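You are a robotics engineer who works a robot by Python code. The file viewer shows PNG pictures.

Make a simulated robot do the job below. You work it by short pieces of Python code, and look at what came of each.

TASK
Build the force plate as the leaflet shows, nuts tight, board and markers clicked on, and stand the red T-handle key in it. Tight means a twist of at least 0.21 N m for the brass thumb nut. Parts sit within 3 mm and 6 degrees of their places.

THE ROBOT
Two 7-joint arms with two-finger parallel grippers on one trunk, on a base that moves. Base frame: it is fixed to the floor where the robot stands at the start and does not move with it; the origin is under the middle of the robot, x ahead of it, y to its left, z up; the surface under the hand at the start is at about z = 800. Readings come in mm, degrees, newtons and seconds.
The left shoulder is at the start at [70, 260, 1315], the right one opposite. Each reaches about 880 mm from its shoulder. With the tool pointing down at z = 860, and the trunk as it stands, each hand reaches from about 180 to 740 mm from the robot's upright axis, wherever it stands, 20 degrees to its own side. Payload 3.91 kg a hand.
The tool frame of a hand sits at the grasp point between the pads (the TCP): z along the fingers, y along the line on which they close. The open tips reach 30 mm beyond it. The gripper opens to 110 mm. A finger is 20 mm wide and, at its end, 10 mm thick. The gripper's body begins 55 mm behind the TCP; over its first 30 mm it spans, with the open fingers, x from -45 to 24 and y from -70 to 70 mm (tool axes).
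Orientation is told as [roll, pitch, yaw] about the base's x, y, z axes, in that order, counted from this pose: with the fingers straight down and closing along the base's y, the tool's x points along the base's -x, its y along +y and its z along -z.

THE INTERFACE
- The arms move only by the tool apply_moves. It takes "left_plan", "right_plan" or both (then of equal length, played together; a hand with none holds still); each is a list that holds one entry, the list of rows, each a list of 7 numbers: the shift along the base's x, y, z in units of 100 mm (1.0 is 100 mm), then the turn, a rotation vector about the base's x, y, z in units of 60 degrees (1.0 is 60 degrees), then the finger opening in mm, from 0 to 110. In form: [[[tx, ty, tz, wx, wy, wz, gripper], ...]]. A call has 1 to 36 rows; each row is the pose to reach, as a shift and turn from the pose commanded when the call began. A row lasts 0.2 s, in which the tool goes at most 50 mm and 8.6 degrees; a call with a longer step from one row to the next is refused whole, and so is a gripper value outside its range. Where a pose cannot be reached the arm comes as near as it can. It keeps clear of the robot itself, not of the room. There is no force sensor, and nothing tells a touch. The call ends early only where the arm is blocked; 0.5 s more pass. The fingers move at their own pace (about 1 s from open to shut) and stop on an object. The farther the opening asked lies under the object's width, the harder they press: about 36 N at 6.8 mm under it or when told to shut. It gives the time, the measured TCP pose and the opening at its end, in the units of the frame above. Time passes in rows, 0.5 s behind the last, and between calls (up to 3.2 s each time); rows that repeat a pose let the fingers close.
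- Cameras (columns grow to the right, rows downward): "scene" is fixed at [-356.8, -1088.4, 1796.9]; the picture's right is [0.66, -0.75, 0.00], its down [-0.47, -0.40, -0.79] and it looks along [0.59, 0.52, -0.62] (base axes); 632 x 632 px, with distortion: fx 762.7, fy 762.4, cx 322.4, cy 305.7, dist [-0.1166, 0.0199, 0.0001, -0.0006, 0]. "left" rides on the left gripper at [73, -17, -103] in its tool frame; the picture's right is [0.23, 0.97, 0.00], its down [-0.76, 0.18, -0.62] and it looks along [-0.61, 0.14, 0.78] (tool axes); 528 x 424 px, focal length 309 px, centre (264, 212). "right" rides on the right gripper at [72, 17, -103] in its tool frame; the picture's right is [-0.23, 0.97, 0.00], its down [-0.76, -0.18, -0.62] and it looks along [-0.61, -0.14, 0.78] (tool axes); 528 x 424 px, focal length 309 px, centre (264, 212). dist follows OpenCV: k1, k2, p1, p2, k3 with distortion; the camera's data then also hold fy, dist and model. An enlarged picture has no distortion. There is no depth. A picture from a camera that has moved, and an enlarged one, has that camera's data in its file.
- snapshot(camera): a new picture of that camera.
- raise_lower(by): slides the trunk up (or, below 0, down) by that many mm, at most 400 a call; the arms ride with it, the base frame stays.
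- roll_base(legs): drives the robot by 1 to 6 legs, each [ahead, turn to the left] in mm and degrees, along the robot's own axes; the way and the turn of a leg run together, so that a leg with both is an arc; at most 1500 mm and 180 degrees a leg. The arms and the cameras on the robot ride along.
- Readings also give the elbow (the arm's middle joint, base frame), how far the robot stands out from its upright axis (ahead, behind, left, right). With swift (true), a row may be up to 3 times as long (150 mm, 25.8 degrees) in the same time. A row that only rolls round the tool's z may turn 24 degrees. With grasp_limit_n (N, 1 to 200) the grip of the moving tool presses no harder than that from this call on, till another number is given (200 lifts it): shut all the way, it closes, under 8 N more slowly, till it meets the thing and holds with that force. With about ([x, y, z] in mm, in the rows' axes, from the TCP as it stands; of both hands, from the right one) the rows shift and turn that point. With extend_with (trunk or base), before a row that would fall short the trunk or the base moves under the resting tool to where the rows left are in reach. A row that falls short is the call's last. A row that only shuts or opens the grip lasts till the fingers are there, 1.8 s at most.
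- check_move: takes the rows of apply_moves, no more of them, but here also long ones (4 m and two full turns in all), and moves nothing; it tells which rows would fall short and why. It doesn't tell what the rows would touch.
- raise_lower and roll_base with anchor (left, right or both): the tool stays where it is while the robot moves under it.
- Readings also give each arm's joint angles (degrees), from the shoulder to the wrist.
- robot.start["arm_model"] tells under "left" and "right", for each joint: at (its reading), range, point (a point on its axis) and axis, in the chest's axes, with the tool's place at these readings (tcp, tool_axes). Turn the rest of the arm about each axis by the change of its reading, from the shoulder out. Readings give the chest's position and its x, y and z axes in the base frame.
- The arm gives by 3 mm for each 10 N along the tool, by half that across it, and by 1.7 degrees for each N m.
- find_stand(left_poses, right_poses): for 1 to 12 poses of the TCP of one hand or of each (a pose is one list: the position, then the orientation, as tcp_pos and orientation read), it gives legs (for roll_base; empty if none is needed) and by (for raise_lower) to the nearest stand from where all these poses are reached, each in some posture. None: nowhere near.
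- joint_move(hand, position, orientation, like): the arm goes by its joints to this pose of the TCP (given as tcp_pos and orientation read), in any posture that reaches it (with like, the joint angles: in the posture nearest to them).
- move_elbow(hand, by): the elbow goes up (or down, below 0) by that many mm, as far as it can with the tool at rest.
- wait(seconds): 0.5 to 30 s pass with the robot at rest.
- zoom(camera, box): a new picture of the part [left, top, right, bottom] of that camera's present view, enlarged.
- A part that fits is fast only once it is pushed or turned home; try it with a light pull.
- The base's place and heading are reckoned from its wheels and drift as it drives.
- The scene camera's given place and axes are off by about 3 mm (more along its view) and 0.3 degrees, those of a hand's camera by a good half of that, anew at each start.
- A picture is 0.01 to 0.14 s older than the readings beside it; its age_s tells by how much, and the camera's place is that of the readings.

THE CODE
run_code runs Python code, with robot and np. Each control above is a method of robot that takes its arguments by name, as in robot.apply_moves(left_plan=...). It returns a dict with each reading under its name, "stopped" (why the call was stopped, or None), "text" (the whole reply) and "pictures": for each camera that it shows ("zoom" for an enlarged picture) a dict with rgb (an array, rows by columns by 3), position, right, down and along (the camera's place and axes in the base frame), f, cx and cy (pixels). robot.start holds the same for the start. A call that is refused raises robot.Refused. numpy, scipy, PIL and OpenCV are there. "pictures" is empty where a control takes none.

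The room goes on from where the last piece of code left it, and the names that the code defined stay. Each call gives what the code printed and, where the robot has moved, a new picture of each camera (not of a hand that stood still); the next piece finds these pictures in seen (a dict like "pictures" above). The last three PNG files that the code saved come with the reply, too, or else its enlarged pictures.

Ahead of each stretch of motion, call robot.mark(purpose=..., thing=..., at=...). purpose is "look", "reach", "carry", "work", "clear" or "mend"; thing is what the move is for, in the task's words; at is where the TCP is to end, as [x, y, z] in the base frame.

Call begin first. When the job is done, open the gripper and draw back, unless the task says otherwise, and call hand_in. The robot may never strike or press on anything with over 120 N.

Request:
begin()

```text
The code runs in /workdir/runs/start0.
clock: 0.0
left_tcp_pos: [315.6, 27.8, 1238.1]
left_orientation: [0.1, -0.1, 0.2]
left_opening: 110.0
left_joint angles: [137.2, 5.0, -99.0, 129.0, -54.1, 32.7, -139.0]
left_elbow: [332.1, 263.6, 1588.4]
right_tcp_pos: [444.7, -451.2, 1254.5]
right_orientation: [0.1, 0.1, -0.1]
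right_opening: 109.8
right_joint angles: [-24.3, 133.9, 26.9, 108.4, -70.9, 35.3, 134.4]
right_elbow: [208.6, -520.7, 1552.1]
trunk travel left (down, up): [-825.0, 115.0]
robot x, y, heading: [0.2, 1.9, -0.0]
stands out: [498.0, 284.0, 338.0, 607.0]
chest position: [-0.8, -0.1, 1314.7]
chest axes: [[1.0, 0.0, -0.0001], [0.0, 1.0, 0.0002], [0.0001, -0.0002, 1.0]]
at 0 s; pictures: scene, right, left
```

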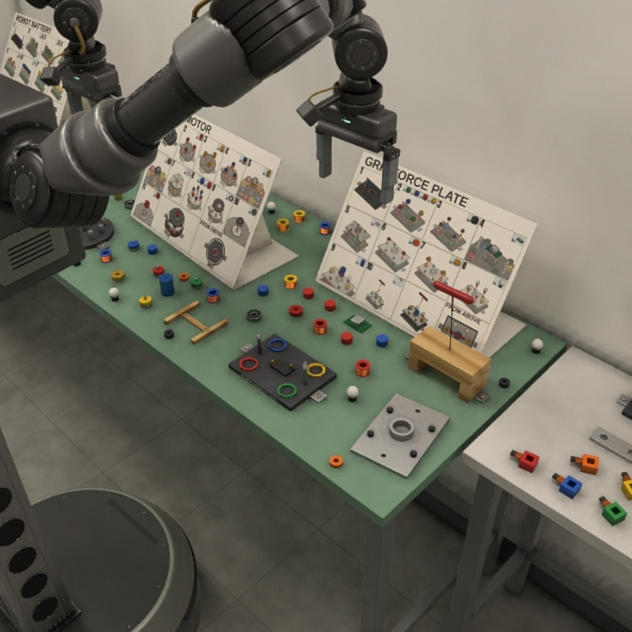

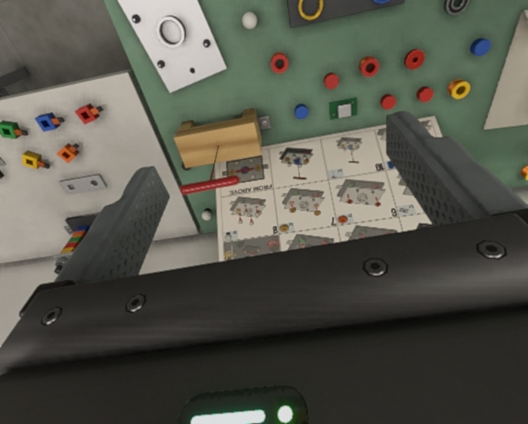

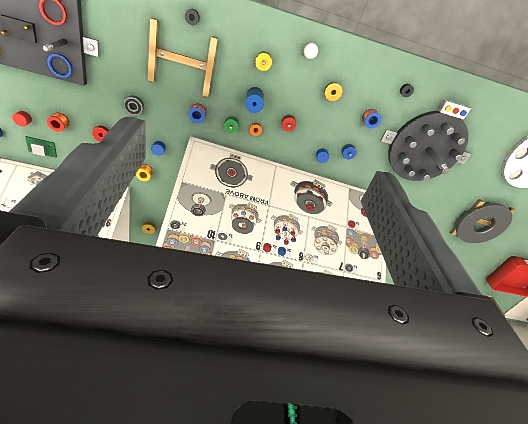

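```python
from PIL import Image
import cv2, json
print(robot.start.keys())
def save(p,name):
    Image.fromarray(p['rgb']).save(name)
r=robot.zoom(camera='scene',box=[310,140,540,370]); 
print(r.keys()); z=r['pictures']['zoom']; print({k:v for k,v in z.items() if k!='rgb'}, z['rgb'].shape)
save(z,'a.png')
r=robot.zoom(camera='scene',box=[220,260,460,500]); save(r['pictures']['zoom'],'b.png')
r=robot.zoom(camera='scene',box=[80,170,340,430]); save(r['pictures']['zoom'],'c.png')
print(robot.start['arm_model'])
```

```text
dict_keys(['stopped', 'text', 'clock', 'left_tcp_pos', 'left_orientation', 'left_opening', 'left_joint angles', 'left_elbow', 'right_tcp_pos', 'right_orientation', 'right_opening', 'right_joint angles', 'right_elbow', 'trunk travel left (down, up)', 'robot x, y, heading', 'stands out', 'chest position', 'chest axes', 'pictures', 'arm_model'])
dict_keys(['stopped', 'text', '2.71 times; it has an f, cx and cy of its own', 'pictures'])
{'position': array([ -356.8, -1088.4,  1796.9]), 'right': array([ 0.6559, -0.7548,  0.    ]), 'down': array([-0.4652, -0.4042, -0.7875]), 'along': array([ 0.5945,  0.5166, -0.6163]), 'f': 2063.7, 'cx': 33.7, 'cy': 455.8, 'age_s': 0.106} (632, 632, 3)
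{'left': {'at': [137.21, 5.03, -99.04, 129.0, -54.06, 32.72, -139.01], 'range': [[-66.0, 170.0], [-23.0, 147.0], [-147.0, 147.0], [2.0, 144.0], [-84.0, 84.0], [-115.0, 115.0], [-172.0, 172.0]], 'point': [[69.8, 188.0, 0.0], [69.8, 260.4, 0.0], [146.6, 270.4, 83.0], [331.2, 263.1, 275.4], [283.5, 55.8, 177.6], [315.2, 28.3, 112.4], [315.2, 28.2, 57.4]], 'axis': [[0.0, -1.0, 0.0002], [-0.734, 0.0001, 0.6792], [-0.6765, -0.0878, -0.7312], [0.7155, 0.1563, -0.6809], [-0.6353, 0.5509, -0.5412], [0.6551, 0.7555, -0.0001], [-0.0005, 0.0006, 1.0]], 'slides': [False, False, False, False, False, False, False], 'tcp': [315.3, 28.2, -77.6], 'tool_axes': [[-1.0, -0.001, -0.0005], [-0.001, 1.0, -0.0006], [0.0005, -0.0006, -1.0]]}, 'right': {'at': [-24.34, 133.94, 26.93, 108.41, -70.95, 35.26, 134.37], 'range': [[-66.0, 170.0], [-23.0, 147.0], [-147.0, 147.0], [2.0, 144.0], [-84.0, 84.0], [-115.0, 115.0], [-172.0, 172.0]], 'point': [[69.8, -187.5, 0.1], [69.8, -259.9, 0.1], [102.3, -341.6, 71.9], [207.4, -522.6, 237.2], [412.6, -418.7, 193.3], [443.9, -450.8, 130.0], [443.9, -450.8, 75.0]], 'axis': [[0.0, -1.0, 0.0002], [-0.9112, 0.0001, 0.4121], [0.2859, -0.72, 0.6323], [-0.1481, 0.6187, 0.7715], [0.5703, -0.5839, 0.5778], [0.7153, 0.6988, 0.0001], [0.0004, -0.0003, -1.0]], 'slides': [False, False, False, False, False, False, False], 'tcp': [443.9, -450.8, -60.0], 'tool_axes': [[-1.0, 0.0007, -0.0004], [0.0007, 1.0, -0.0003], [0.0004, -0.0003, -1.0]]}}
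at 0 s; pictures: a.png, b.png, c.png
```

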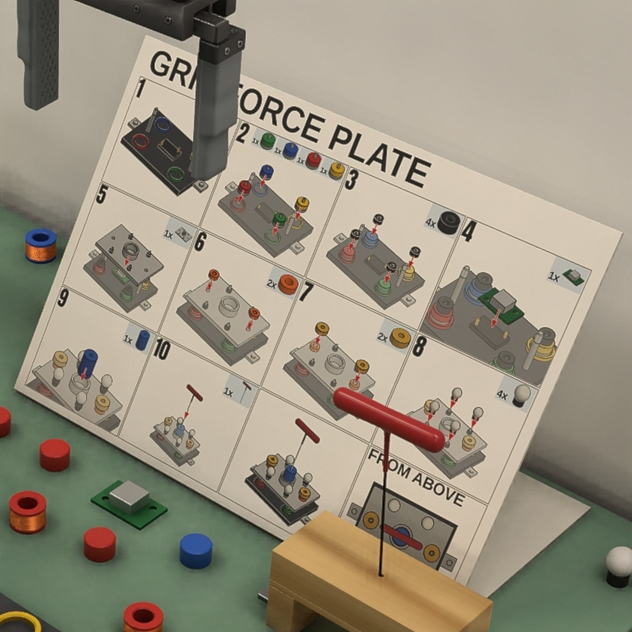

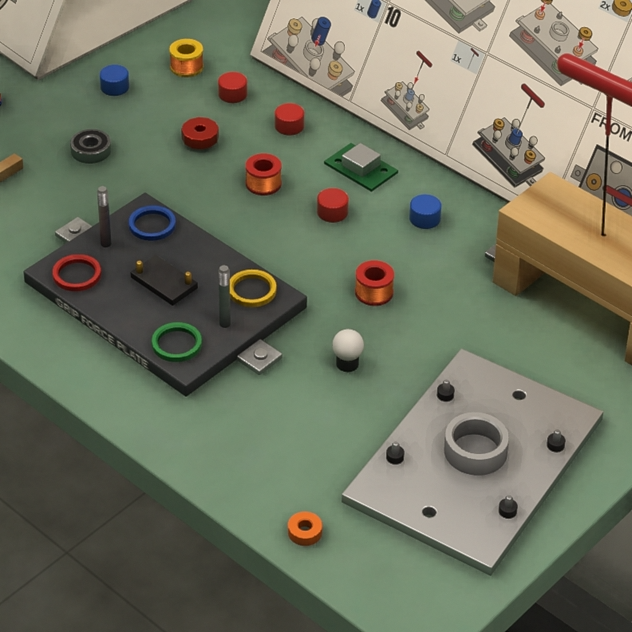

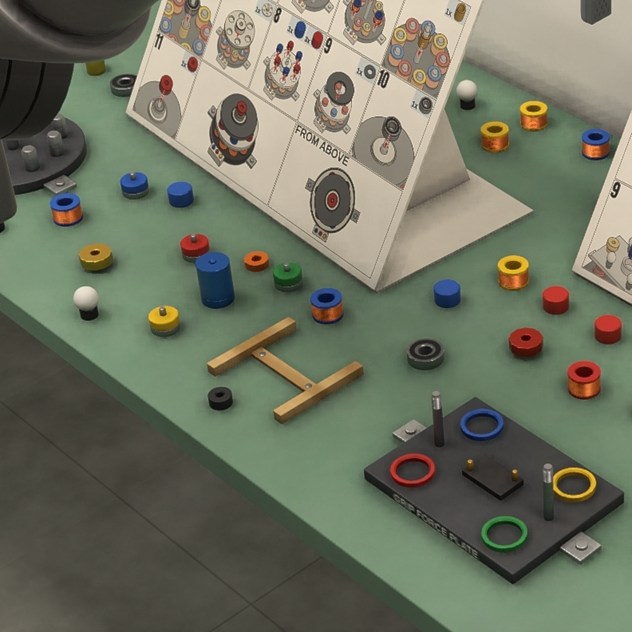

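```python
def zm(cam,box,name):
    r=robot.zoom(camera=cam,box=box); p=r['pictures']['zoom']; save(p,name); return p
zm('scene',[345,160,450,265],'a.png')
zm('scene',[420,185,525,290],'b.png')
zm('scene',[320,205,425,310],'c.png')
```

```text
at 0 s; pictures: a.png, b.png, c.png
```

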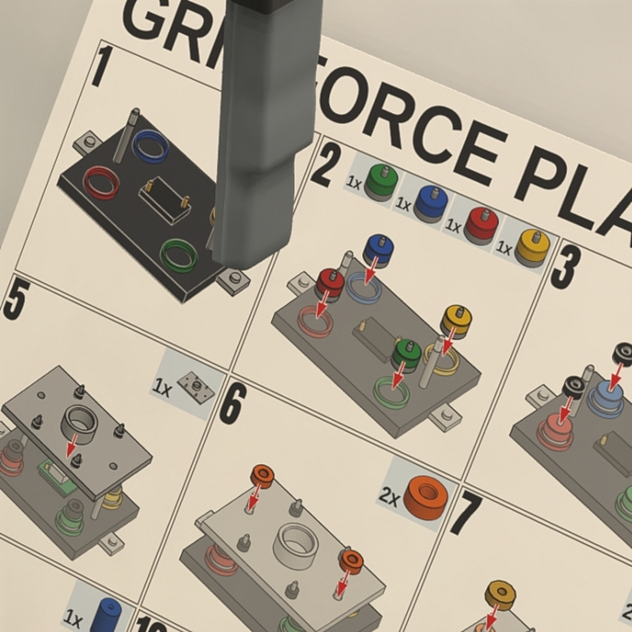

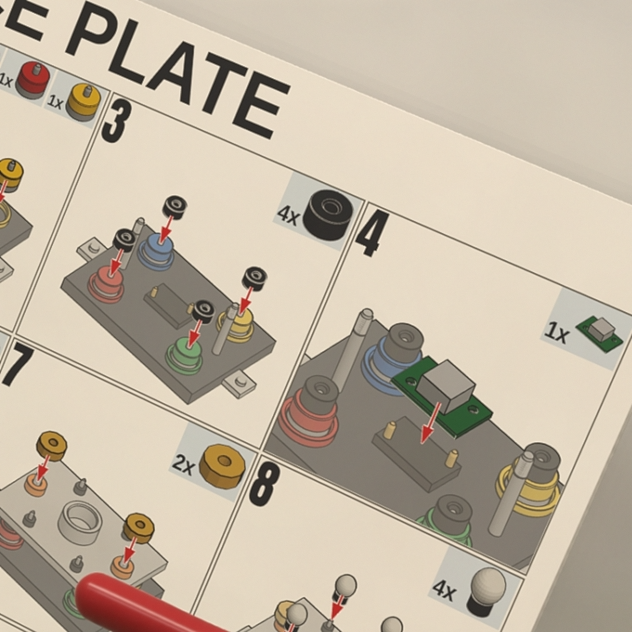

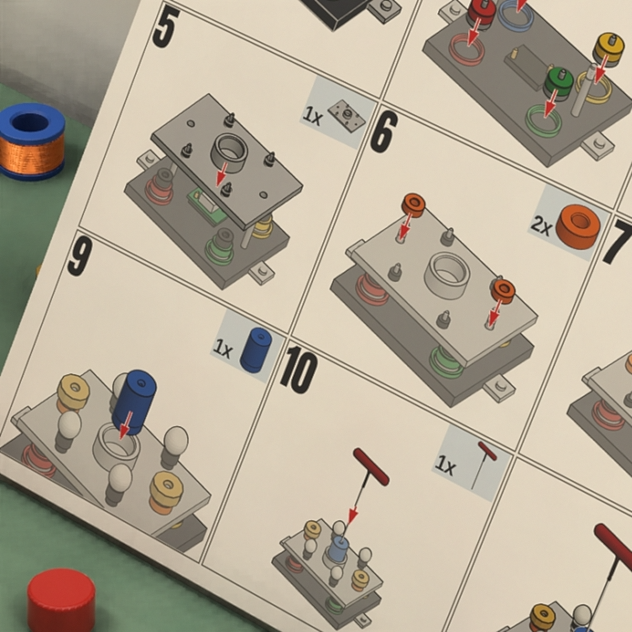

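```python
zm('scene',[395,235,500,340],'a.png')
zm('scene',[350,250,455,355],'b.png')
zm('right',[200,110,450,270],'c.png')
```

```text
at 0 s; pictures: a.png, b.png, c.png
```

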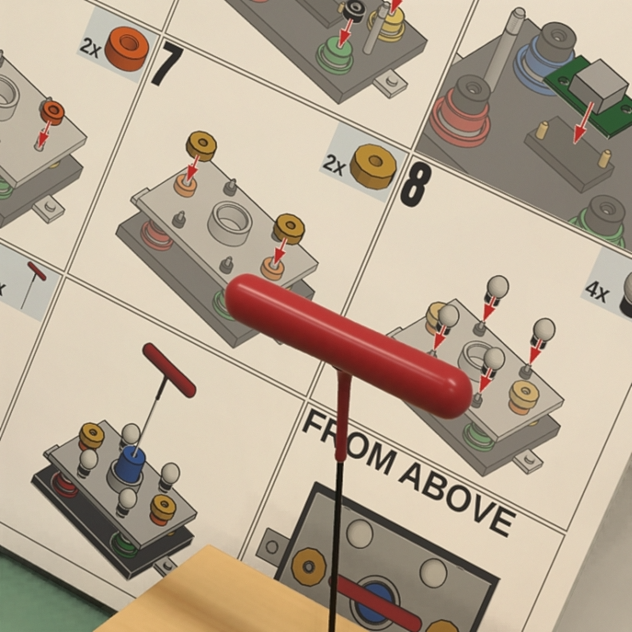

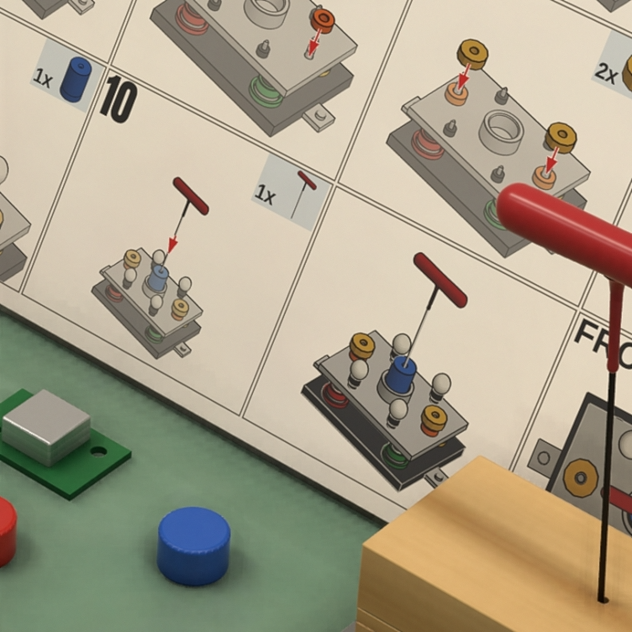

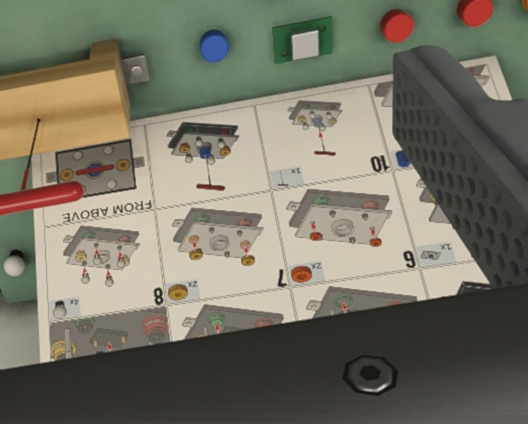

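```python
S0=robot.start['pictures']
for k,p in S0.items(): print(k,{a:b for a,b in p.items() if a!='rgb'})
zm('left',[0,0,264,212],'a.png')
zm('left',[264,0,528,212],'b.png')
zm('left',[100,130,300,290],'c.png')
```

```text
scene {'position': array([ -356.8, -1088.4,  1796.9]), 'right': array([ 0.6559, -0.7548,  0.    ]), 'down': array([-0.4652, -0.4042, -0.7875]), 'along': array([ 0.5945,  0.5166, -0.6163]), 'f': 762.7, 'cx': 322.4, 'cy': 305.7, 'fy': 762.4, 'dist': array([-1.166e-01,  1.990e-02,  1.000e-04, -6.000e-04,  0.000e+00]), 'model': 'radial', 'age_s': 0.106}
right {'position': array([ 372.1, -434.7, 1359. ]), 'right': array([0.2275, 0.9738, 0.0013]), 'down': array([ 0.7617, -0.1787,  0.6229]), 'along': array([ 0.6067, -0.1408, -0.7823]), 'f': 308.7, 'cx': 264.0, 'cy': 212.0, 'age_s': 0.12}
left {'position': array([ 243.9,   12.6, 1340.1]), 'right': array([-0.228 ,  0.9736, -0.0018]), 'down': array([0.7608, 0.1794, 0.6237]), 'along': array([ 0.6075,  0.1409, -0.7816]), 'f': 308.7, 'cx': 264.0, 'cy': 212.0, 'age_s': 0.111}
at 0 s; pictures: a.png, b.png, c.png
```

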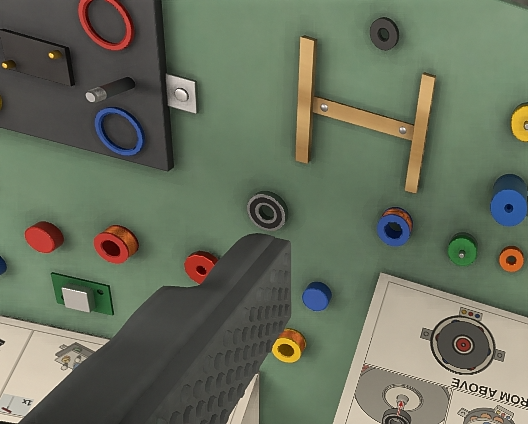

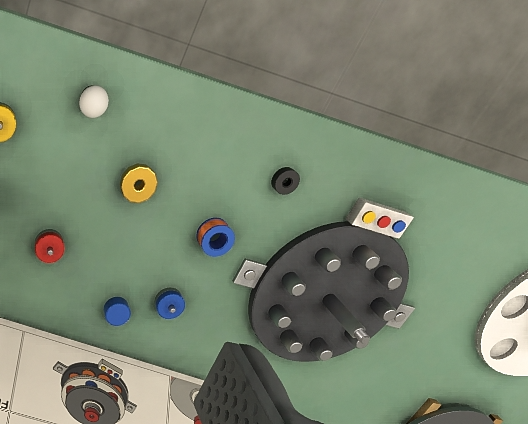

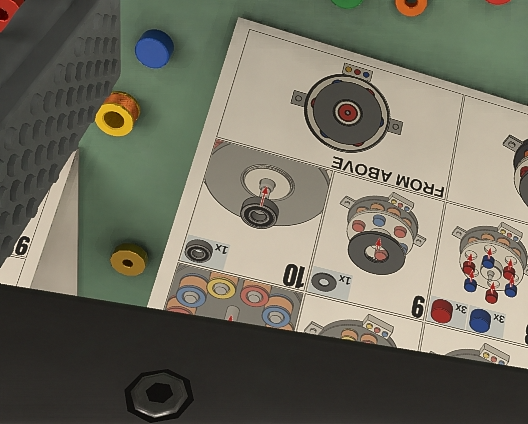

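```python
zm('scene',[240,180,345,285],'a.png')
zm('scene',[460,310,580,430],'b.png')
zm('scene',[40,160,180,300],'c.png')
```

```text
at 0 s; pictures: a.png, b.png, c.png
```

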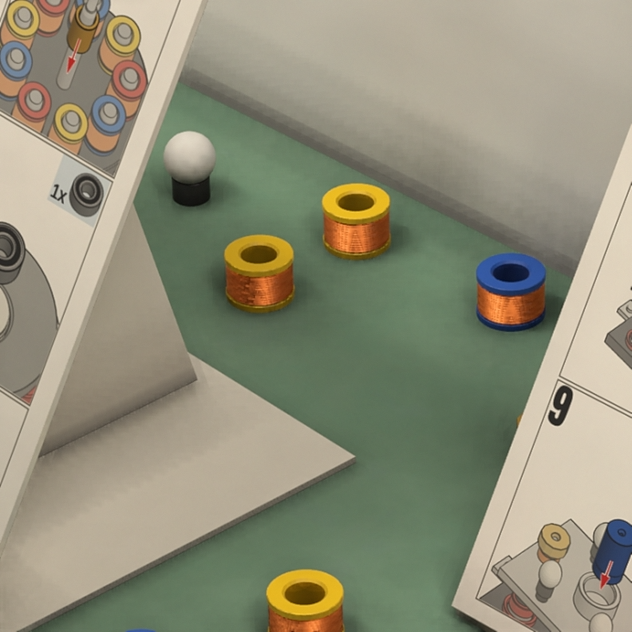

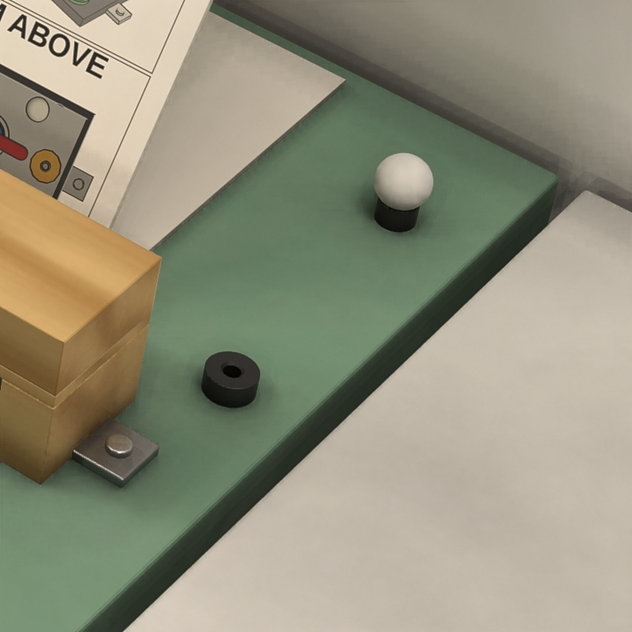

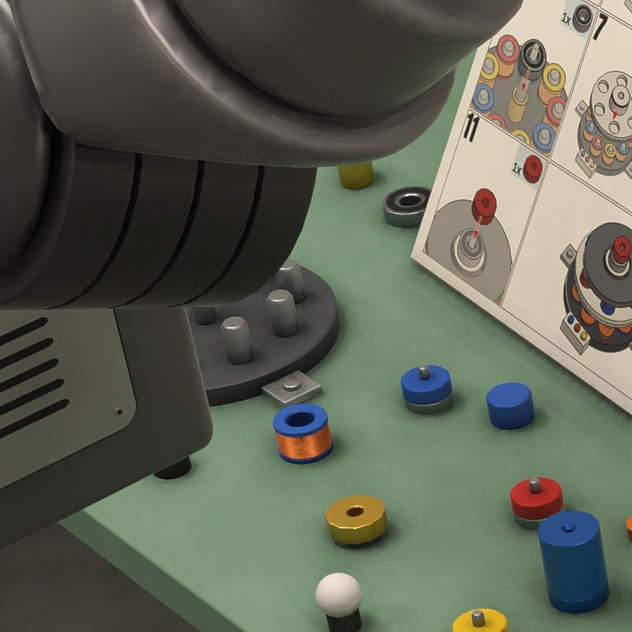

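```python
def ray(p,u,v):
    if 'dist' in p and p.get('dist') is not None:
        K=np.array([[p['f'],0,p['cx']],[0,p.get('fy',p['f']),p['cy']],[0,0,1]])
        x,y=cv2.undistortPoints(np.array([[[u,v]]],float),K,np.array(p['dist'],float))[0,0]
    else:
        x=(u-p['cx'])/p['f']; y=(v-p['cy'])/p['f']
    d=x*np.array(p['right'])+y*np.array(p['down'])+np.array(p['along'])
    return np.array(p['position'],float), d/np.linalg.norm(d)
def hit(p,u,v,z):
    o,d=ray(p,u,v); return o+d*(z-o[2])/d[2]
def proj(p,X):
    X=np.atleast_2d(np.array(X,float))-np.array(p['position'])
    x=X@np.array(p['right']); y=X@np.array(p['down']); z=X@np.array(p['along'])
    x=x/z;y=y/z
    if 'dist' in p and p.get('dist') is not None:
        k1,k2,p1,p2,k3=p['dist']; r2=x*x+y*y; s=1+k1*r2+k2*r2*r2+k3*r2**3
        x,y=x*s+2*p1*x*y+p2*(r2+2*x*x), y*s+p1*(r2+2*y*y)+2*p2*x*y
    return np.stack([p['f']*x+p['cx'],p.get('fy',p['f'])*y+p['cy']],1)
def tri(obs):
    A=np.zeros((3,3));b=np.zeros(3);R=[]
    for p,u,v in obs:
        o,d=ray(p,u,v);M=np.eye(3)-np.outer(d,d);A+=M;b+=M@o;R.append((o,M))
    X=np.linalg.solve(A,b)
    return X,[float(np.linalg.norm(M@(X-o))) for o,M in R]
def ortho(p,x0,x1,y0,y1,z,s=1.0,grid=50):
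    # picture: up = +x, left = +y
    H=int((x1-x0)*s);W=int((y1-y0)*s)
    xs=x1-(np.arange(H))/s; ys=y1-(np.arange(W))/s
    X,Y=np.meshgrid(xs,ys,indexing='ij')
    uv=proj(p,np.stack([X.ravel(),Y.ravel(),np.full(X.size,z)],1)).astype(np.float32)
    im=cv2.remap(p['rgb'],uv[:,0].reshape(H,W),uv[:,1].reshape(H,W),cv2.INTER_CUBIC)
    if grid:
        for x in range(int(np.ceil(x0/grid))*grid,int(x1),grid):
            r=int((x1-x)*s); cv2.line(im,(0,r),(8,r),(255,255,0),1); cv2.putText(im,str(x),(10,r+4),0,0.35,(255,255,0),1)
        for y in range(int(np.ceil(y0/grid))*grid,int(y1),grid):
            c=int((y1-y)*s); cv2.line(im,(c,0),(c,8),(255,255,0),1); cv2.putText(im,str(y),(c-12,20),0,0.35,(255,255,0),1)
    return im
sc,le,ri=S0['scene'],S0['left'],S0['right']
print(tri([(sc,114,293),(le,311,50)]))
print(tri([(sc,352,392),(ri,249,20)]))
print(tri([(sc,537,344),(ri,207,214)]))
print(tri([(sc,118,273),(le,333.5,92)]))
print(tri([(sc,169,332),(le,192,17)]))
print(tri([(sc,382,338),(ri,301,112)]))
Image.fromarray(ortho(sc,200,950,-800,500,800,0.9)).save('a.png')
Image.fromarray(ortho(le,200,950,-500,800,800,0.9)).save('b.png')
Image.fromarray(ortho(ri,200,950,-900,400,800,0.9)).save('c.png')
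```

```text
(array([328.10042462, 104.03915881, 814.34082291]), [2.1763547701354984, 2.176354770135343])
(array([ 430.65702815, -472.36938297,  814.83404004]), [2.608450876218059, 2.608450876218065])
(array([ 778.67933826, -664.21524896,  808.73879193]), [3.424545335000305, 3.42454533500018])
(array([380.67663581, 161.20507452, 811.76816093]), [2.7044478747684844, 2.704447874768569])
(array([327.7357669 , -79.04933761, 805.6732665 ]), [2.096615895826241, 2.0966158958262526])
(array([ 590.86380888, -417.94479061,  810.11785348]), [3.3332779534578343, 3.333277953457982])
at 0 s; pictures: a.png, b.png, c.png
```

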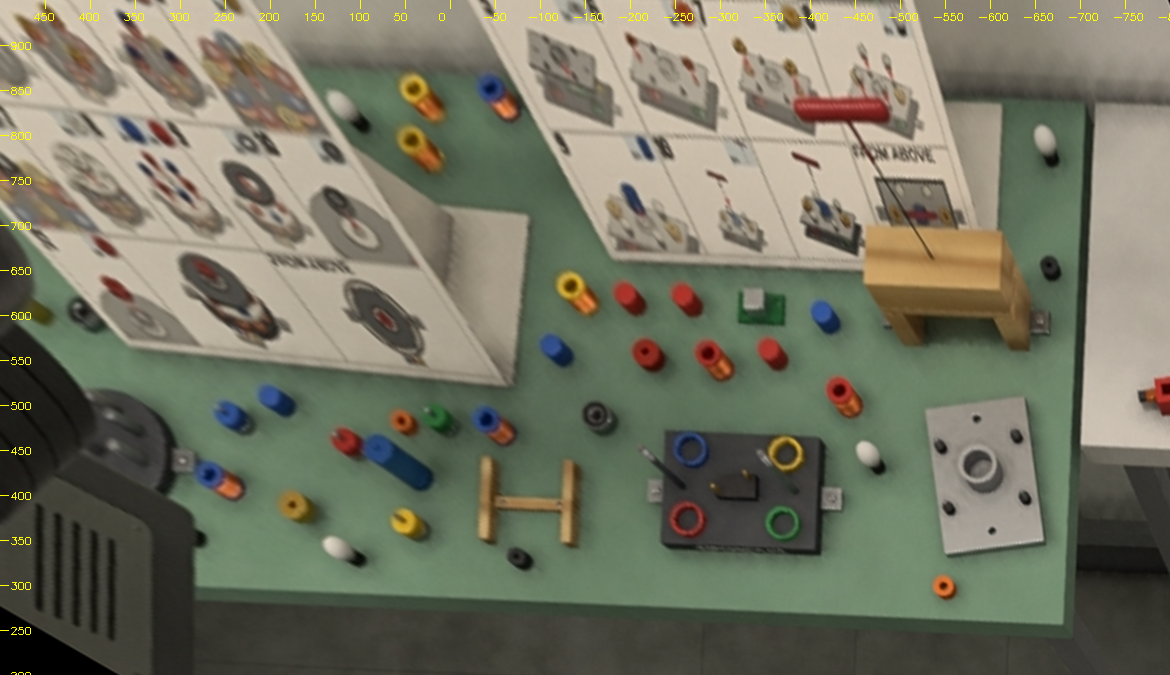

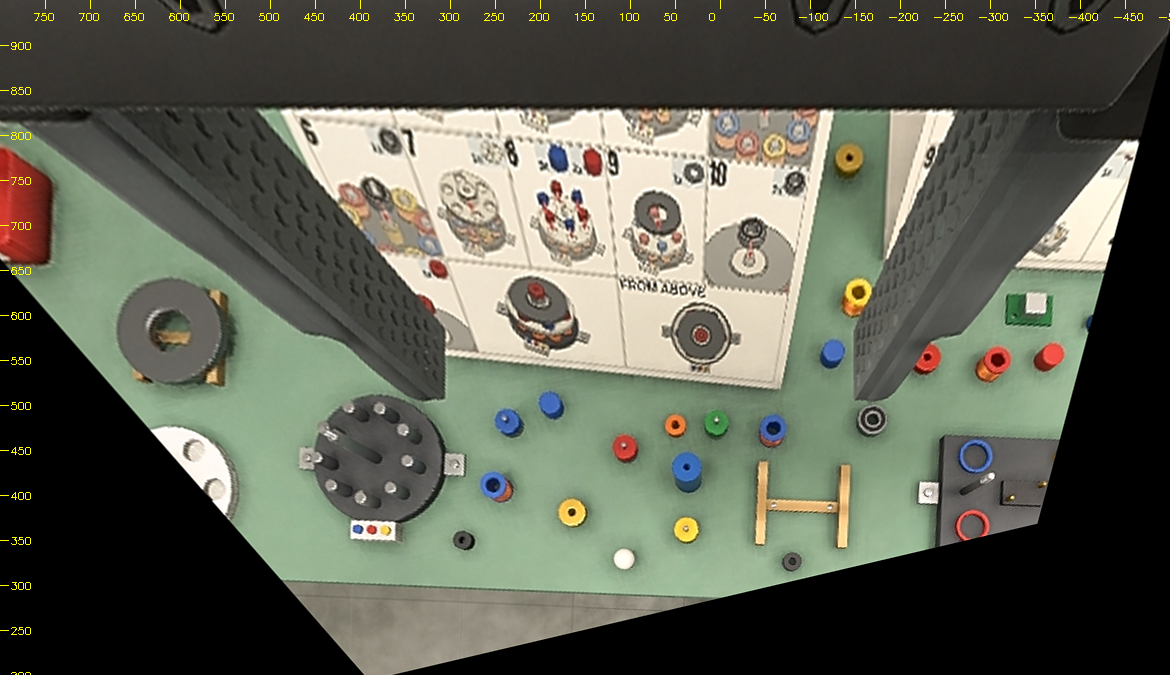

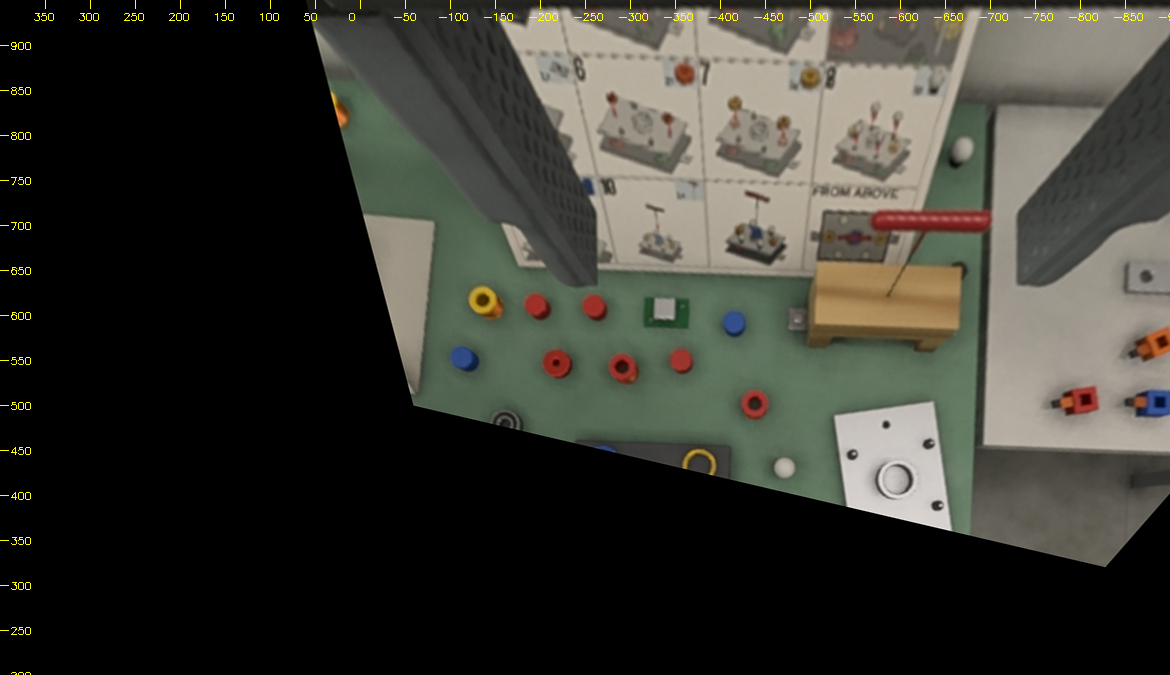

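```python
CUR=dict(S0)
def look(cam,X,half,name=None,maxz=6.0):
    p=CUR[cam]; uv=proj(p,X)[0]; d=np.dot(np.array(X)-p['position'],p['along'])
    H,W=p['rgb'].shape[:2]
    hw=max(half*p['f']/d, W/2/maxz); hw=min(hw,W/2); hh=hw*H/W
    cx=np.clip(uv[0],hw,W-hw); cy=np.clip(uv[1],hh,H-hh)
    r=robot.zoom(camera=cam,box=[float(cx-hw),float(cy-hh),float(cx+hw),float(cy+hh)]); z=r['pictures']['zoom']; z['cam']=cam
    if name: save(z,name)
    return z
zb=look('scene',[400,-325,815],110,'a.png')
zp=look('scene',[420,-595,805],100,'b.png')
zl=look('left',[400,-290,815],80,'c.png')
print({a:b for a,b in zb.items() if a!='rgb'})
```

```text
{'position': array([ -356.8, -1088.4,  1796.9]), 'right': array([ 0.6559, -0.7548,  0.    ]), 'down': array([-0.4652, -0.4042, -0.7875]), 'along': array([ 0.5945,  0.5166, -0.6163]), 'f': 4141.3, 'cx': 545.0, 'cy': -7.1, 'age_s': 0.106, 'cam': 'scene'}
at 0 s; pictures: a.png, b.png, c.png
```

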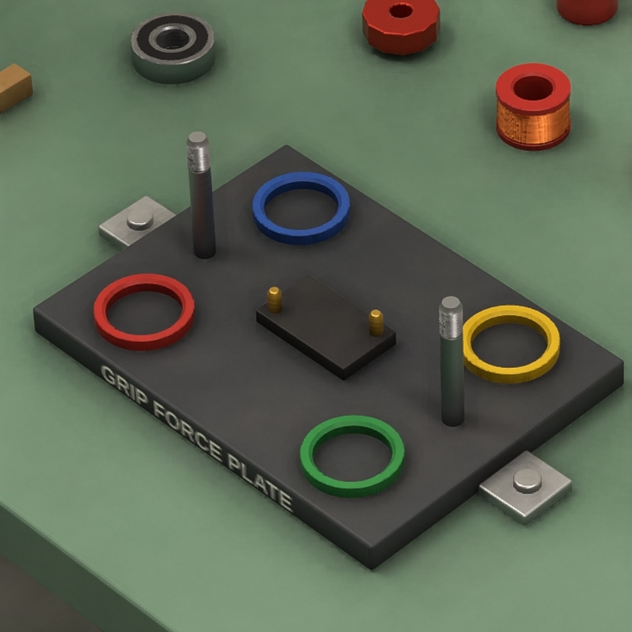

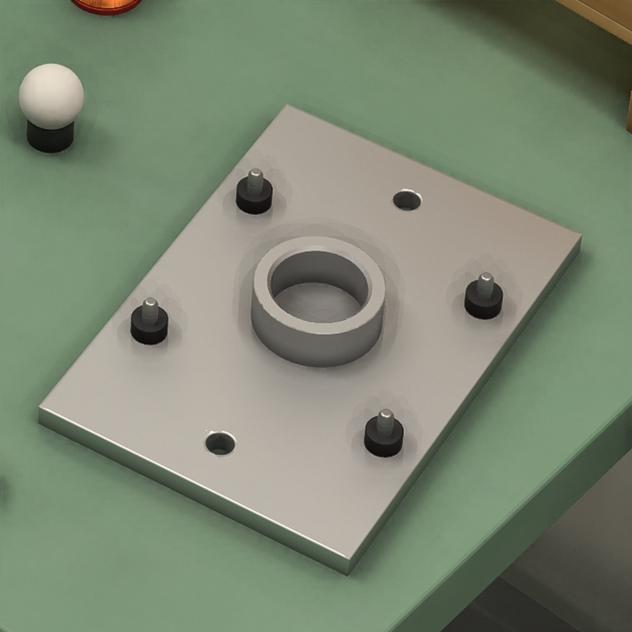

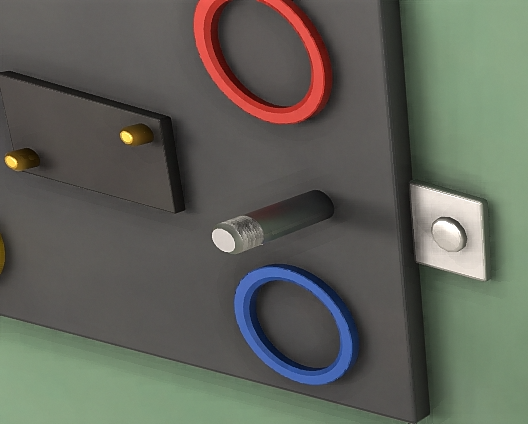

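```python
z1=look('scene',[603,-340,805],40,'a.png')
z2=look('right',[603,-340,805],40,'b.png')
p=zm('scene',[440,205,545,310],'c.png')
```

```text
at 0 s; pictures: a.png, b.png, c.png
```

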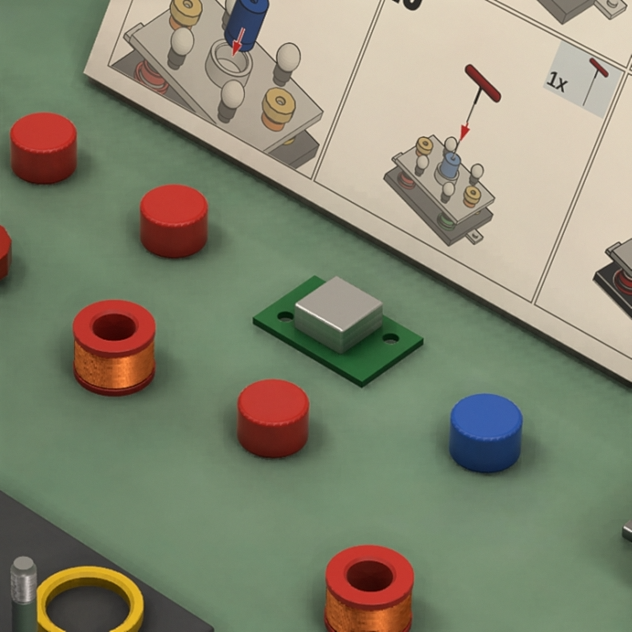

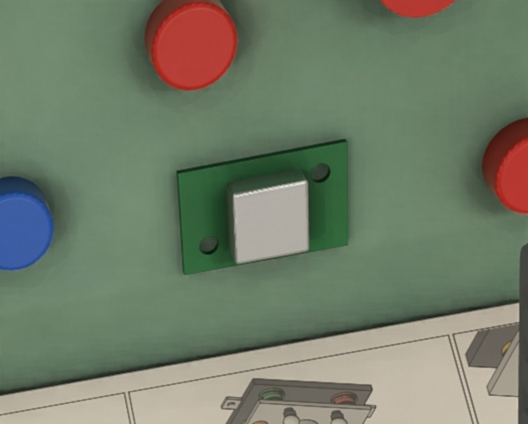

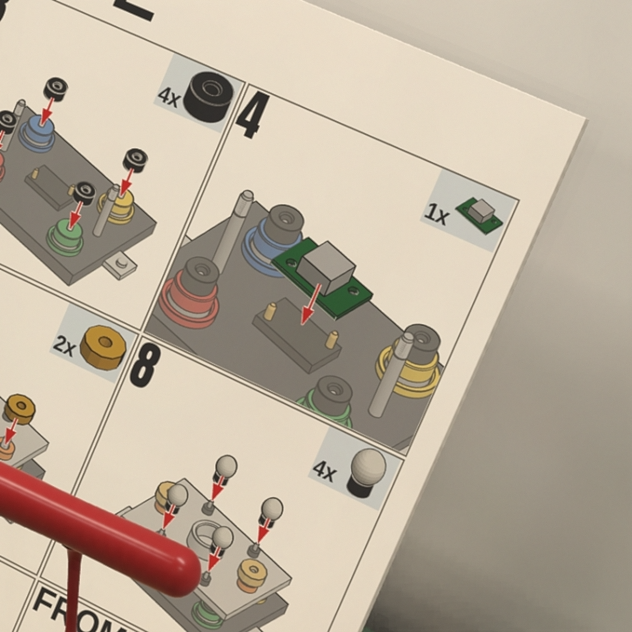

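```python
from scipy.optimize import least_squares
from scipy.spatial.transform import Rotation as Rot
from scipy.ndimage import map_coordinates, gaussian_filter
def circ(c,r,a0=0,a1=2*np.pi,n=60):
    a=np.linspace(a0,a1,n); return np.stack([c[0]+r*np.cos(a),c[1]+r*np.sin(a),np.full(n,float(c[2]))],1)
def seg(a,b,n=12):
    t=np.linspace(0.1,0.9,n)[:,None]; return np.array(a,float)*(1-t)+np.array(b,float)*t
def cylcurves(p,x,y,z0,z1,r,top='full',bottom=True,sides=True):
    C=p['position']; ph=np.arctan2(C[1]-y,C[0]-x); d=np.hypot(C[0]-x,C[1]-y); al=np.arccos(min(r/d,0.999))
    cs=[]
    if top=='full': cs.append(circ([x,y,z1],r,ph,ph+2*np.pi,60))
    elif top=='back': cs.append(circ([x,y,z1],r,ph+al,ph+2*np.pi-al,30))
    elif top=='front': cs.append(circ([x,y,z1],r,ph-al,ph+al,30))
    if sides:
        for s in (-1,1):
            q=[x+r*np.cos(ph+s*al),y+r*np.sin(ph+s*al)]; cs.append(seg(q+[z0],q+[z1],8))
    if bottom: cs.append(circ([x,y,z0],r,ph-al,ph+al,30))
    return cs
def _sm(p):
    if '_s' not in p: p['_s']=gaussian_filter(p['rgb'].astype(float)**0.6*(255**0.4),(0.8,0.8,0))
    return p['_s']
def edges(p,uv,nrm,w,thr=2.0):
    im=_sm(p); t=np.arange(-w-1,w+1.01,0.5)
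    P=uv[:,None,:]+t[None,:,None]*nrm[:,None,:]
    prof=np.stack([map_coordinates(im[...,c],[P[...,1],P[...,0]],order=1,mode='nearest') for c in range(3)],-1)
    g=np.linalg.norm(prof[:,2:]-prof[:,:-2],axis=-1); tt=t[1:-1]
    gw=g*np.exp(-0.5*(tt/(w*0.9))**2)
    k=np.clip(gw.argmax(1),1,len(tt)-2); i=np.arange(len(k))
    a,b,c=g[i,k-1],g[i,k],g[i,k+1]
    off=tt[k]+0.5*np.clip(0.5*(a-c)/(a-2*b+c-1e-9),-1,1)
    H,W=im.shape[:2]
    ok=(b>thr)&(b>=a)&(b>=c)&(uv[:,0]>2)&(uv[:,0]<W-3)&(uv[:,1]>2)&(uv[:,1]<H-3)
    if p.get('mask') is not None:
        q=np.clip(np.round(uv).astype(int),0,[W-1,H-1]); ok&=~p['mask'][q[:,1],q[:,0]]
    return uv+off[:,None]*nrm, ok, b
def fit(pics,model,x0,ws=(10,6,4,2.5),prior=None,thr=2.0):
    x=np.array(x0,float)
    for w in ws:
        D=[]
        for p in pics:
            cs=model(p,x); uvs=[proj(p,c) for c in cs]
            T=np.concatenate([np.gradient(u,axis=0) for u in uvs]); uv=np.concatenate(uvs)
            N=np.stack([-T[:,1],T[:,0]],1); N/=np.linalg.norm(N,axis=1)[:,None]+1e-12
            e,ok,g=edges(p,uv,N,w,thr); D.append((p,e,N,ok,np.sqrt(np.minimum(g/8,1))))
        def res(x):
            r=[(((proj(p,np.concatenate(model(p,x)))-e)*N).sum(1)*wt)[ok] for p,e,N,ok,wt in D]
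            if prior is not None: r.append(np.atleast_1d(prior(x)))
            return np.concatenate(r)
        s=least_squares(res,x,loss='cauchy',f_scale=max(w/5,0.5),diff_step=None,x_scale=1.0); x=s.x
    r=res(x)
    return x,(round(float(np.median(np.abs(r))),2),len(r))
def draw(p,cs,name=None,im=None,col=(255,0,255),S=1):
    if im is None:
        im=p['rgb'].copy()
        if S!=1: im=cv2.resize(im,None,fx=S,fy=S,interpolation=cv2.INTER_CUBIC)
    for c in cs:
        for u in proj(p,c):
            if abs(u).max()<1e4: cv2.circle(im,(int(round(((u[0]+.5)*S-.5)*16)),int(round(((u[1]+.5)*S-.5)*16))),12,col,-1,cv2.LINE_AA,4)
    if name: Image.fromarray(im).save(name)
    return im
def montage(ims,name,cols=3,size=None):
    if size: ims=[cv2.resize(i,(size,int(size*i.shape[0]/i.shape[1])),interpolation=cv2.INTER_AREA) for i in ims]
    h=max(i.shape[0] for i in ims);w=max(i.shape[1] for i in ims); rows=(len(ims)+cols-1)//cols
    M=np.zeros((rows*h,cols*w,3),np.uint8)
    for k,i in enumerate(ims): M[k//cols*h:k//cols*h+i.shape[0],k%cols*w:k%cols*w+i.shape[1]]=i
    Image.fromarray(M).save(name)
np.set_printoptions(precision=2,suppress=True,linewidth=160)
# rough triangulation
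print('stud top',tri([(zb,197,137),(zl,224,239)]))
print('blue ring',tri([(zb,301,203),(zl,293,324)]))
print('pin',tri([(zb,274,290),(zl,128,136)]),tri([(zb,376,313),(zl,12,161)]))
print('clamp',tri([(zb,140,214),(zl,448,235)]))
print('corner',tri([(zb,287,145),(zl,415,421)]))
print('board holes',tri([(z1,286,316),(z2,321,173)]),tri([(z1,391,338),(z2,209,245)]))
zs=look('scene',[430,60,810],100,'a.png')
zs2=look('left',[430,70,810],110,'b.png')
zs3=look('left',[430,210,810],110,'c.png')
```

```text
stud top (array([ 402.66, -265.62,  860.98]), [1.032799179541716, 1.0327991795417664])
blue ring (array([ 440.32, -277.39,  812.16]), [1.2772292939285377, 1.277229293928752])
pin (array([ 392.74, -310.33,  821.99]), [1.143929563043861, 1.1439295630437953]) (array([ 407.49, -345.41,  822.04]), [1.044291043218778, 1.0442910432186097])
clamp (array([ 404.55, -229.94,  803.3 ]), [1.3649616133898128, 1.364961613389868])
corner (array([ 465.59, -245.86,  806.09]), [1.2501409997638702, 1.2501409997638306])
board holes (array([ 601.45, -323.47,  796.38]), [3.9032900833097317, 3.9032900833098427]) (array([ 616.59, -358.19,  795.51]), [3.7311699414481936, 3.731169941448242])
at 0 s; pictures: a.png, b.png, c.png
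```

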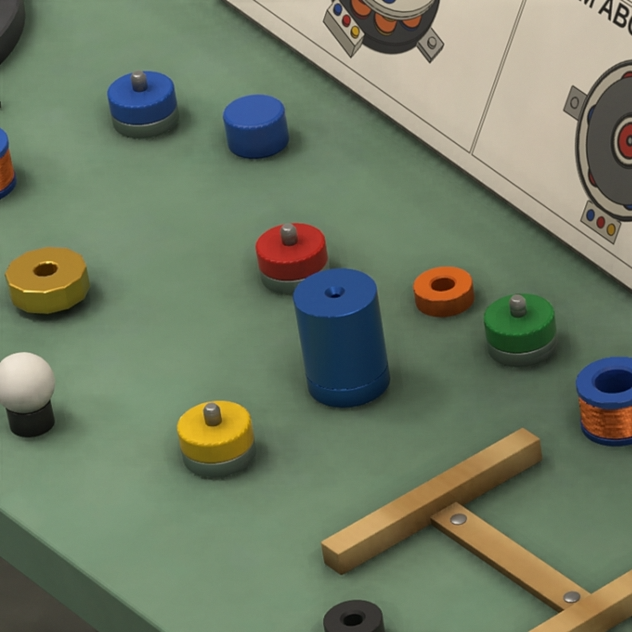

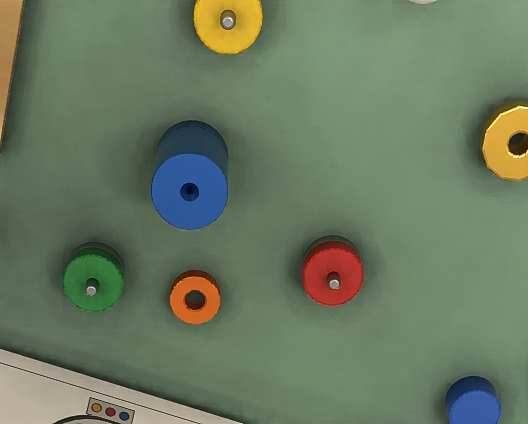

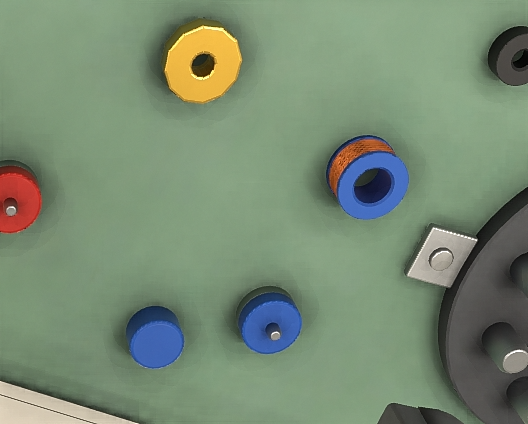

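```python
ZT=798.
def fitcyl(p,x,y,r,h,z0=None,free='rh',ws=(10,6,4,2.5),**kw):
    z0=ZT if z0 is None else z0
    def un(v):
        v=list(v); X,Y=v[:2]; k=2; R,H=r,h
        if 'r' in free: R=v[k];k+=1
        if 'h' in free: H=v[k];k+=1
        return X,Y,R,H
    def m(p,v):
        X,Y,R,H=un(v); return cylcurves(p,X,Y,z0,z0+H,R,**kw)
    v0=[x,y]+([r] if 'r' in free else [])+([h] if 'h' in free else [])
    v,q=fit([p],m,v0,ws)
    return np.array(un(v)),q,m(p,v)
def crop(im,p,X,half=70,out=210):
    u=proj(p,X)[0]; M=np.array([[out/2/half,0,out/2-u[0]*out/2/half],[0,out/2/half,out/2-u[1]*out/2/half]])
    return cv2.warpAffine(im,M,(out,out),flags=cv2.INTER_CUBIC)
items={'blue':((zs,142,95),(zs3,271,326),13,16),'red':((zs,291,247),(zs2,333,276),13,16),'green':((zs,520,317),(zs2,93,284),13,16),'yellow':((zs,216,425),(zs2,228,21),13,16),
'cyl':((zs,336,292),(zs2,190,191),15,45),'sp1':((zs,443,285),(zs2,195,299),11,8),'nut1':((zs,47,269),(zs3,203,66),16,11),'magb':((zs,255,115),(zs3,156,342),12,14)}
ims=[];RES={}
for k,(a,b,r,h) in items.items():
    for (p,u,v) in (a,b):
        X=hit(p,u,v,ZT+h); q=look(p['cam'],X-[0,0,h/2],30)
        v_,e,cs=fitcyl(q,X[0],X[1],r,h); print(k,p['cam'],v_,e); RES[k,p['cam']]=v_
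        ims.append(crop(draw(q,cs),q,[v_[0],v_[1],ZT+h/2],75))
montage(ims,'a.png',4)
```

```text
blue scene [479.31 228.32  12.92  16.01] (0.16, 77)
blue left [478.22 233.2   12.95  14.52] (0.15, 89)
red scene [451.45 102.09  12.88  14.86] (0.13, 72)
red left [449.7  105.33  12.94  14.47] (0.2, 81)
green scene [476.14   0.35  12.88  16.58] (0.26, 80)
green left [476.1    5.49  12.92  14.43] (0.16, 87)
yellow scene [361.05  34.19  12.96  15.66] (0.21, 74)
yellow left [360.05  38.17  12.99  14.23] (0.1, 87)
cyl scene [420.54  33.73  14.98  40.96] (0.16, 92)
cyl left [418.68  36.52  14.9   41.56] (0.2, 95)
sp1 scene [478.14  46.94  10.97   7.49] (0.09, 91)
sp1 left [476.6   50.43  11.01   7.41] (0.13, 88)
nut1 scene [384.02 164.29  14.67   9.56] (0.19, 77)
code9:10: RuntimeWarning: invalid value encountered in arccos
  C=p['position']; ph=np.arctan2(C[1]-y,C[0]-x); d=np.hypot(C[0]-x,C[1]-y); al=np.arccos(min(r/d,0.999))
nut1 left [380.07 163.91  14.62   9.86] (0.27, 79)
magb scene [499.92 183.7   11.86  14.52] (0.13, 92)
magb left [497.94 187.1   11.91  14.13] (0.14, 88)
at 0 s; pictures: a.png
```

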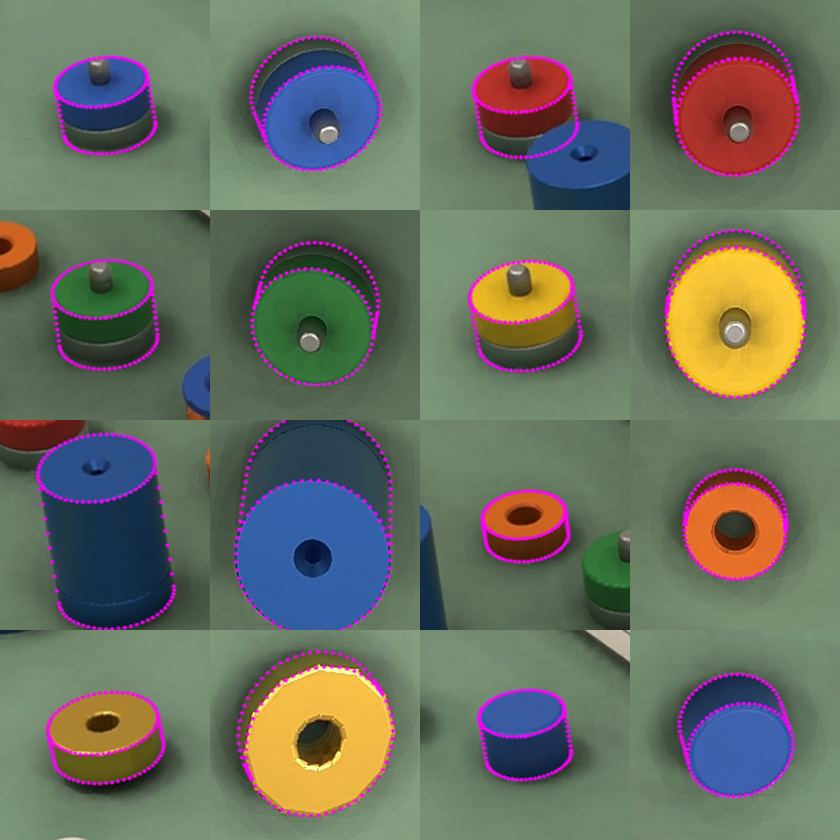

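```python
ims=[]
ZB=808.
def fitring(p,x,y,z0=None):
    z0=ZB if z0 is None else z0
    def m(p,v): return cylcurves(p,v[0],v[1],z0,z0+v[3],v[2],sides=False)
    v,e=fit([p],m,[x,y,18,4],ws=(6,4,2.5)); return v,e,m(p,v)
for k,(p,u,v) in {'blue':(zb,301,203),'red':(zb,144,308),'green':(zb,352,452),'yellow':(zb,511,340),'blueL':(zl,293,324),'redL':(zl,258,55)}.items():
    X=hit(p,u,v,ZB+4); q=look(p['cam'],X,30)
    v_,e,cs=fitring(q,X[0],X[1]); print(k,v_,e); RES['ring'+k]=v_
    ims.append(crop(draw(q,cs),q,X,85,300))
montage(ims,'a.png',3)
for n,(u,v) in dict(c1=(287,146),c2=(34,309),c3=(373,547),c4=(623,361),s1=(204,251),s2=(453,418)).items(): print(n,hit(zb,u,v,ZB))
def height(p,X,u,v):
    o,d=ray(p,u,v); t=np.dot(np.array(X[:2])-o[:2],d[:2])/np.dot(d[:2],d[:2]); return (o+t*d)[2]
print('stud',height(zb,hit(zb,204,251,ZB),197,137),height(zb,hit(zb,453,418,ZB),451,302),'bottom',height(zb,hit(zb,373,547,ZB),373,570))
for n,(u,v) in dict(c1=(287,105),c2=(38,407),c3=(350,559),c4=(581,234),h1=(407,200),h2=(220,443),p1=(254,203),p2=(150,333),p3=(384,445),p4=(483,308)).items(): print(n,hit(zp,u,v,ZT+6))
print(height(zp,hit(zp,350,559,ZT+6),348,575), height(zp,hit(zp,384,445,ZT+6),386,412))
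X=hit(zp,319,286,ZT+21); v_,e,cs=fitcyl(zp,X[0],X[1],20,15,z0=ZT+6); print(v_,e); draw(zp,cs,'b.png')
```

```text
blue [ 441.46 -277.39   17.6     4.44] (0.08, 76)
red [ 364.9  -274.22   17.65    4.38] (0.11, 76)
green [ 360.24 -378.8    17.58    4.41] (0.09, 72)
yellow [ 436.8  -382.04   17.64    4.36] (0.09, 70)
blueL [ 439.83 -276.59   17.58    4.48] (0.13, 77)
redL [ 363.21 -273.3    17.54    4.52] (0.14, 56)
c1 [ 465.13 -247.71  808.  ]
c2 [ 342.12 -242.08  808.  ]
c3 [ 335.22 -411.65  808.  ]
c4 [ 458.05 -416.27  808.  ]
s1 [ 403.4  -265.69  808.  ]
s2 [ 398.1  -390.66  808.  ]
stud 861.3782700674017 861.5783846507613 bottom 797.1711438521115
c1 [ 491.58 -531.14  804.  ]
c2 [ 332.16 -552.39  804.  ]
c3 [ 347.57 -661.92  804.  ]
c4 [ 506.7  -639.93  804.  ]
h1 [ 481.83 -587.82  804.  ]
h2 [ 358.01 -604.51  804.  ]
p1 [ 447.46 -550.36  804.  ]
p2 [ 379.68 -559.81  804.  ]
p3 [ 390.87 -643.55  804.  ]
p4 [ 458.55 -634.21  804.  ]
796.4814558015601 819.2241459281529
[ 419.8  -596.11   21.05   15.54] (0.15, 96)
at 0 s; pictures: a.png, b.png
```

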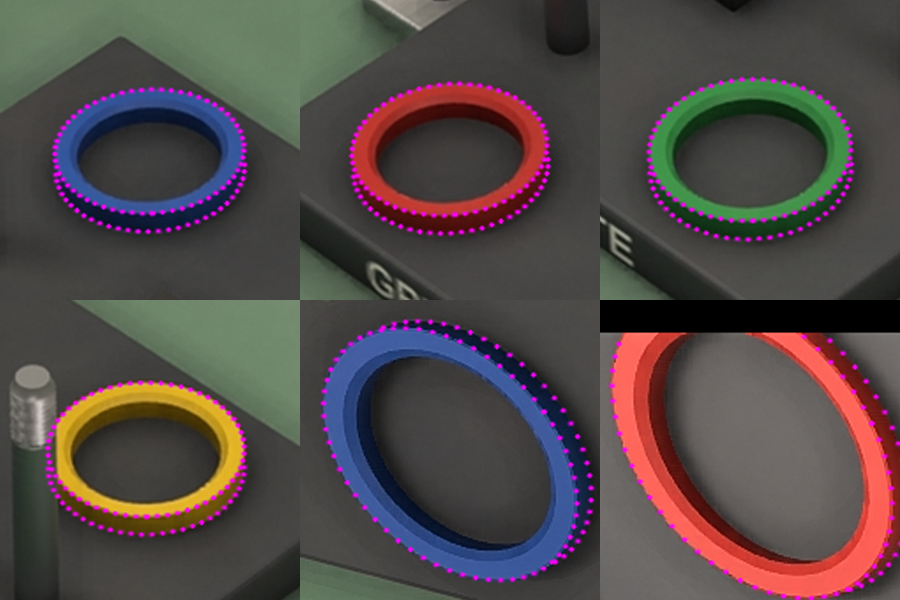

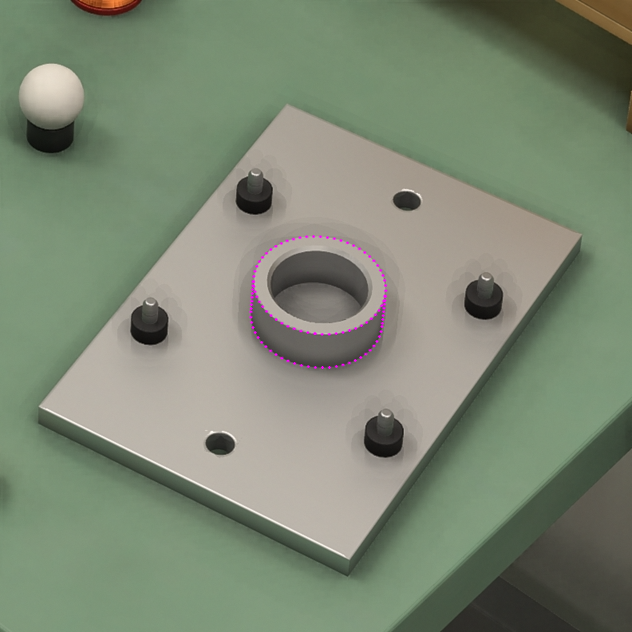

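```python
zm('left',[380,100,528,340],'a.png')
zm('scene',[0,120,160,280],'b.png')
zm('right',[380,0,528,220],'c.png')
```

```text
at 0 s; pictures: a.png, b.png, c.png
```

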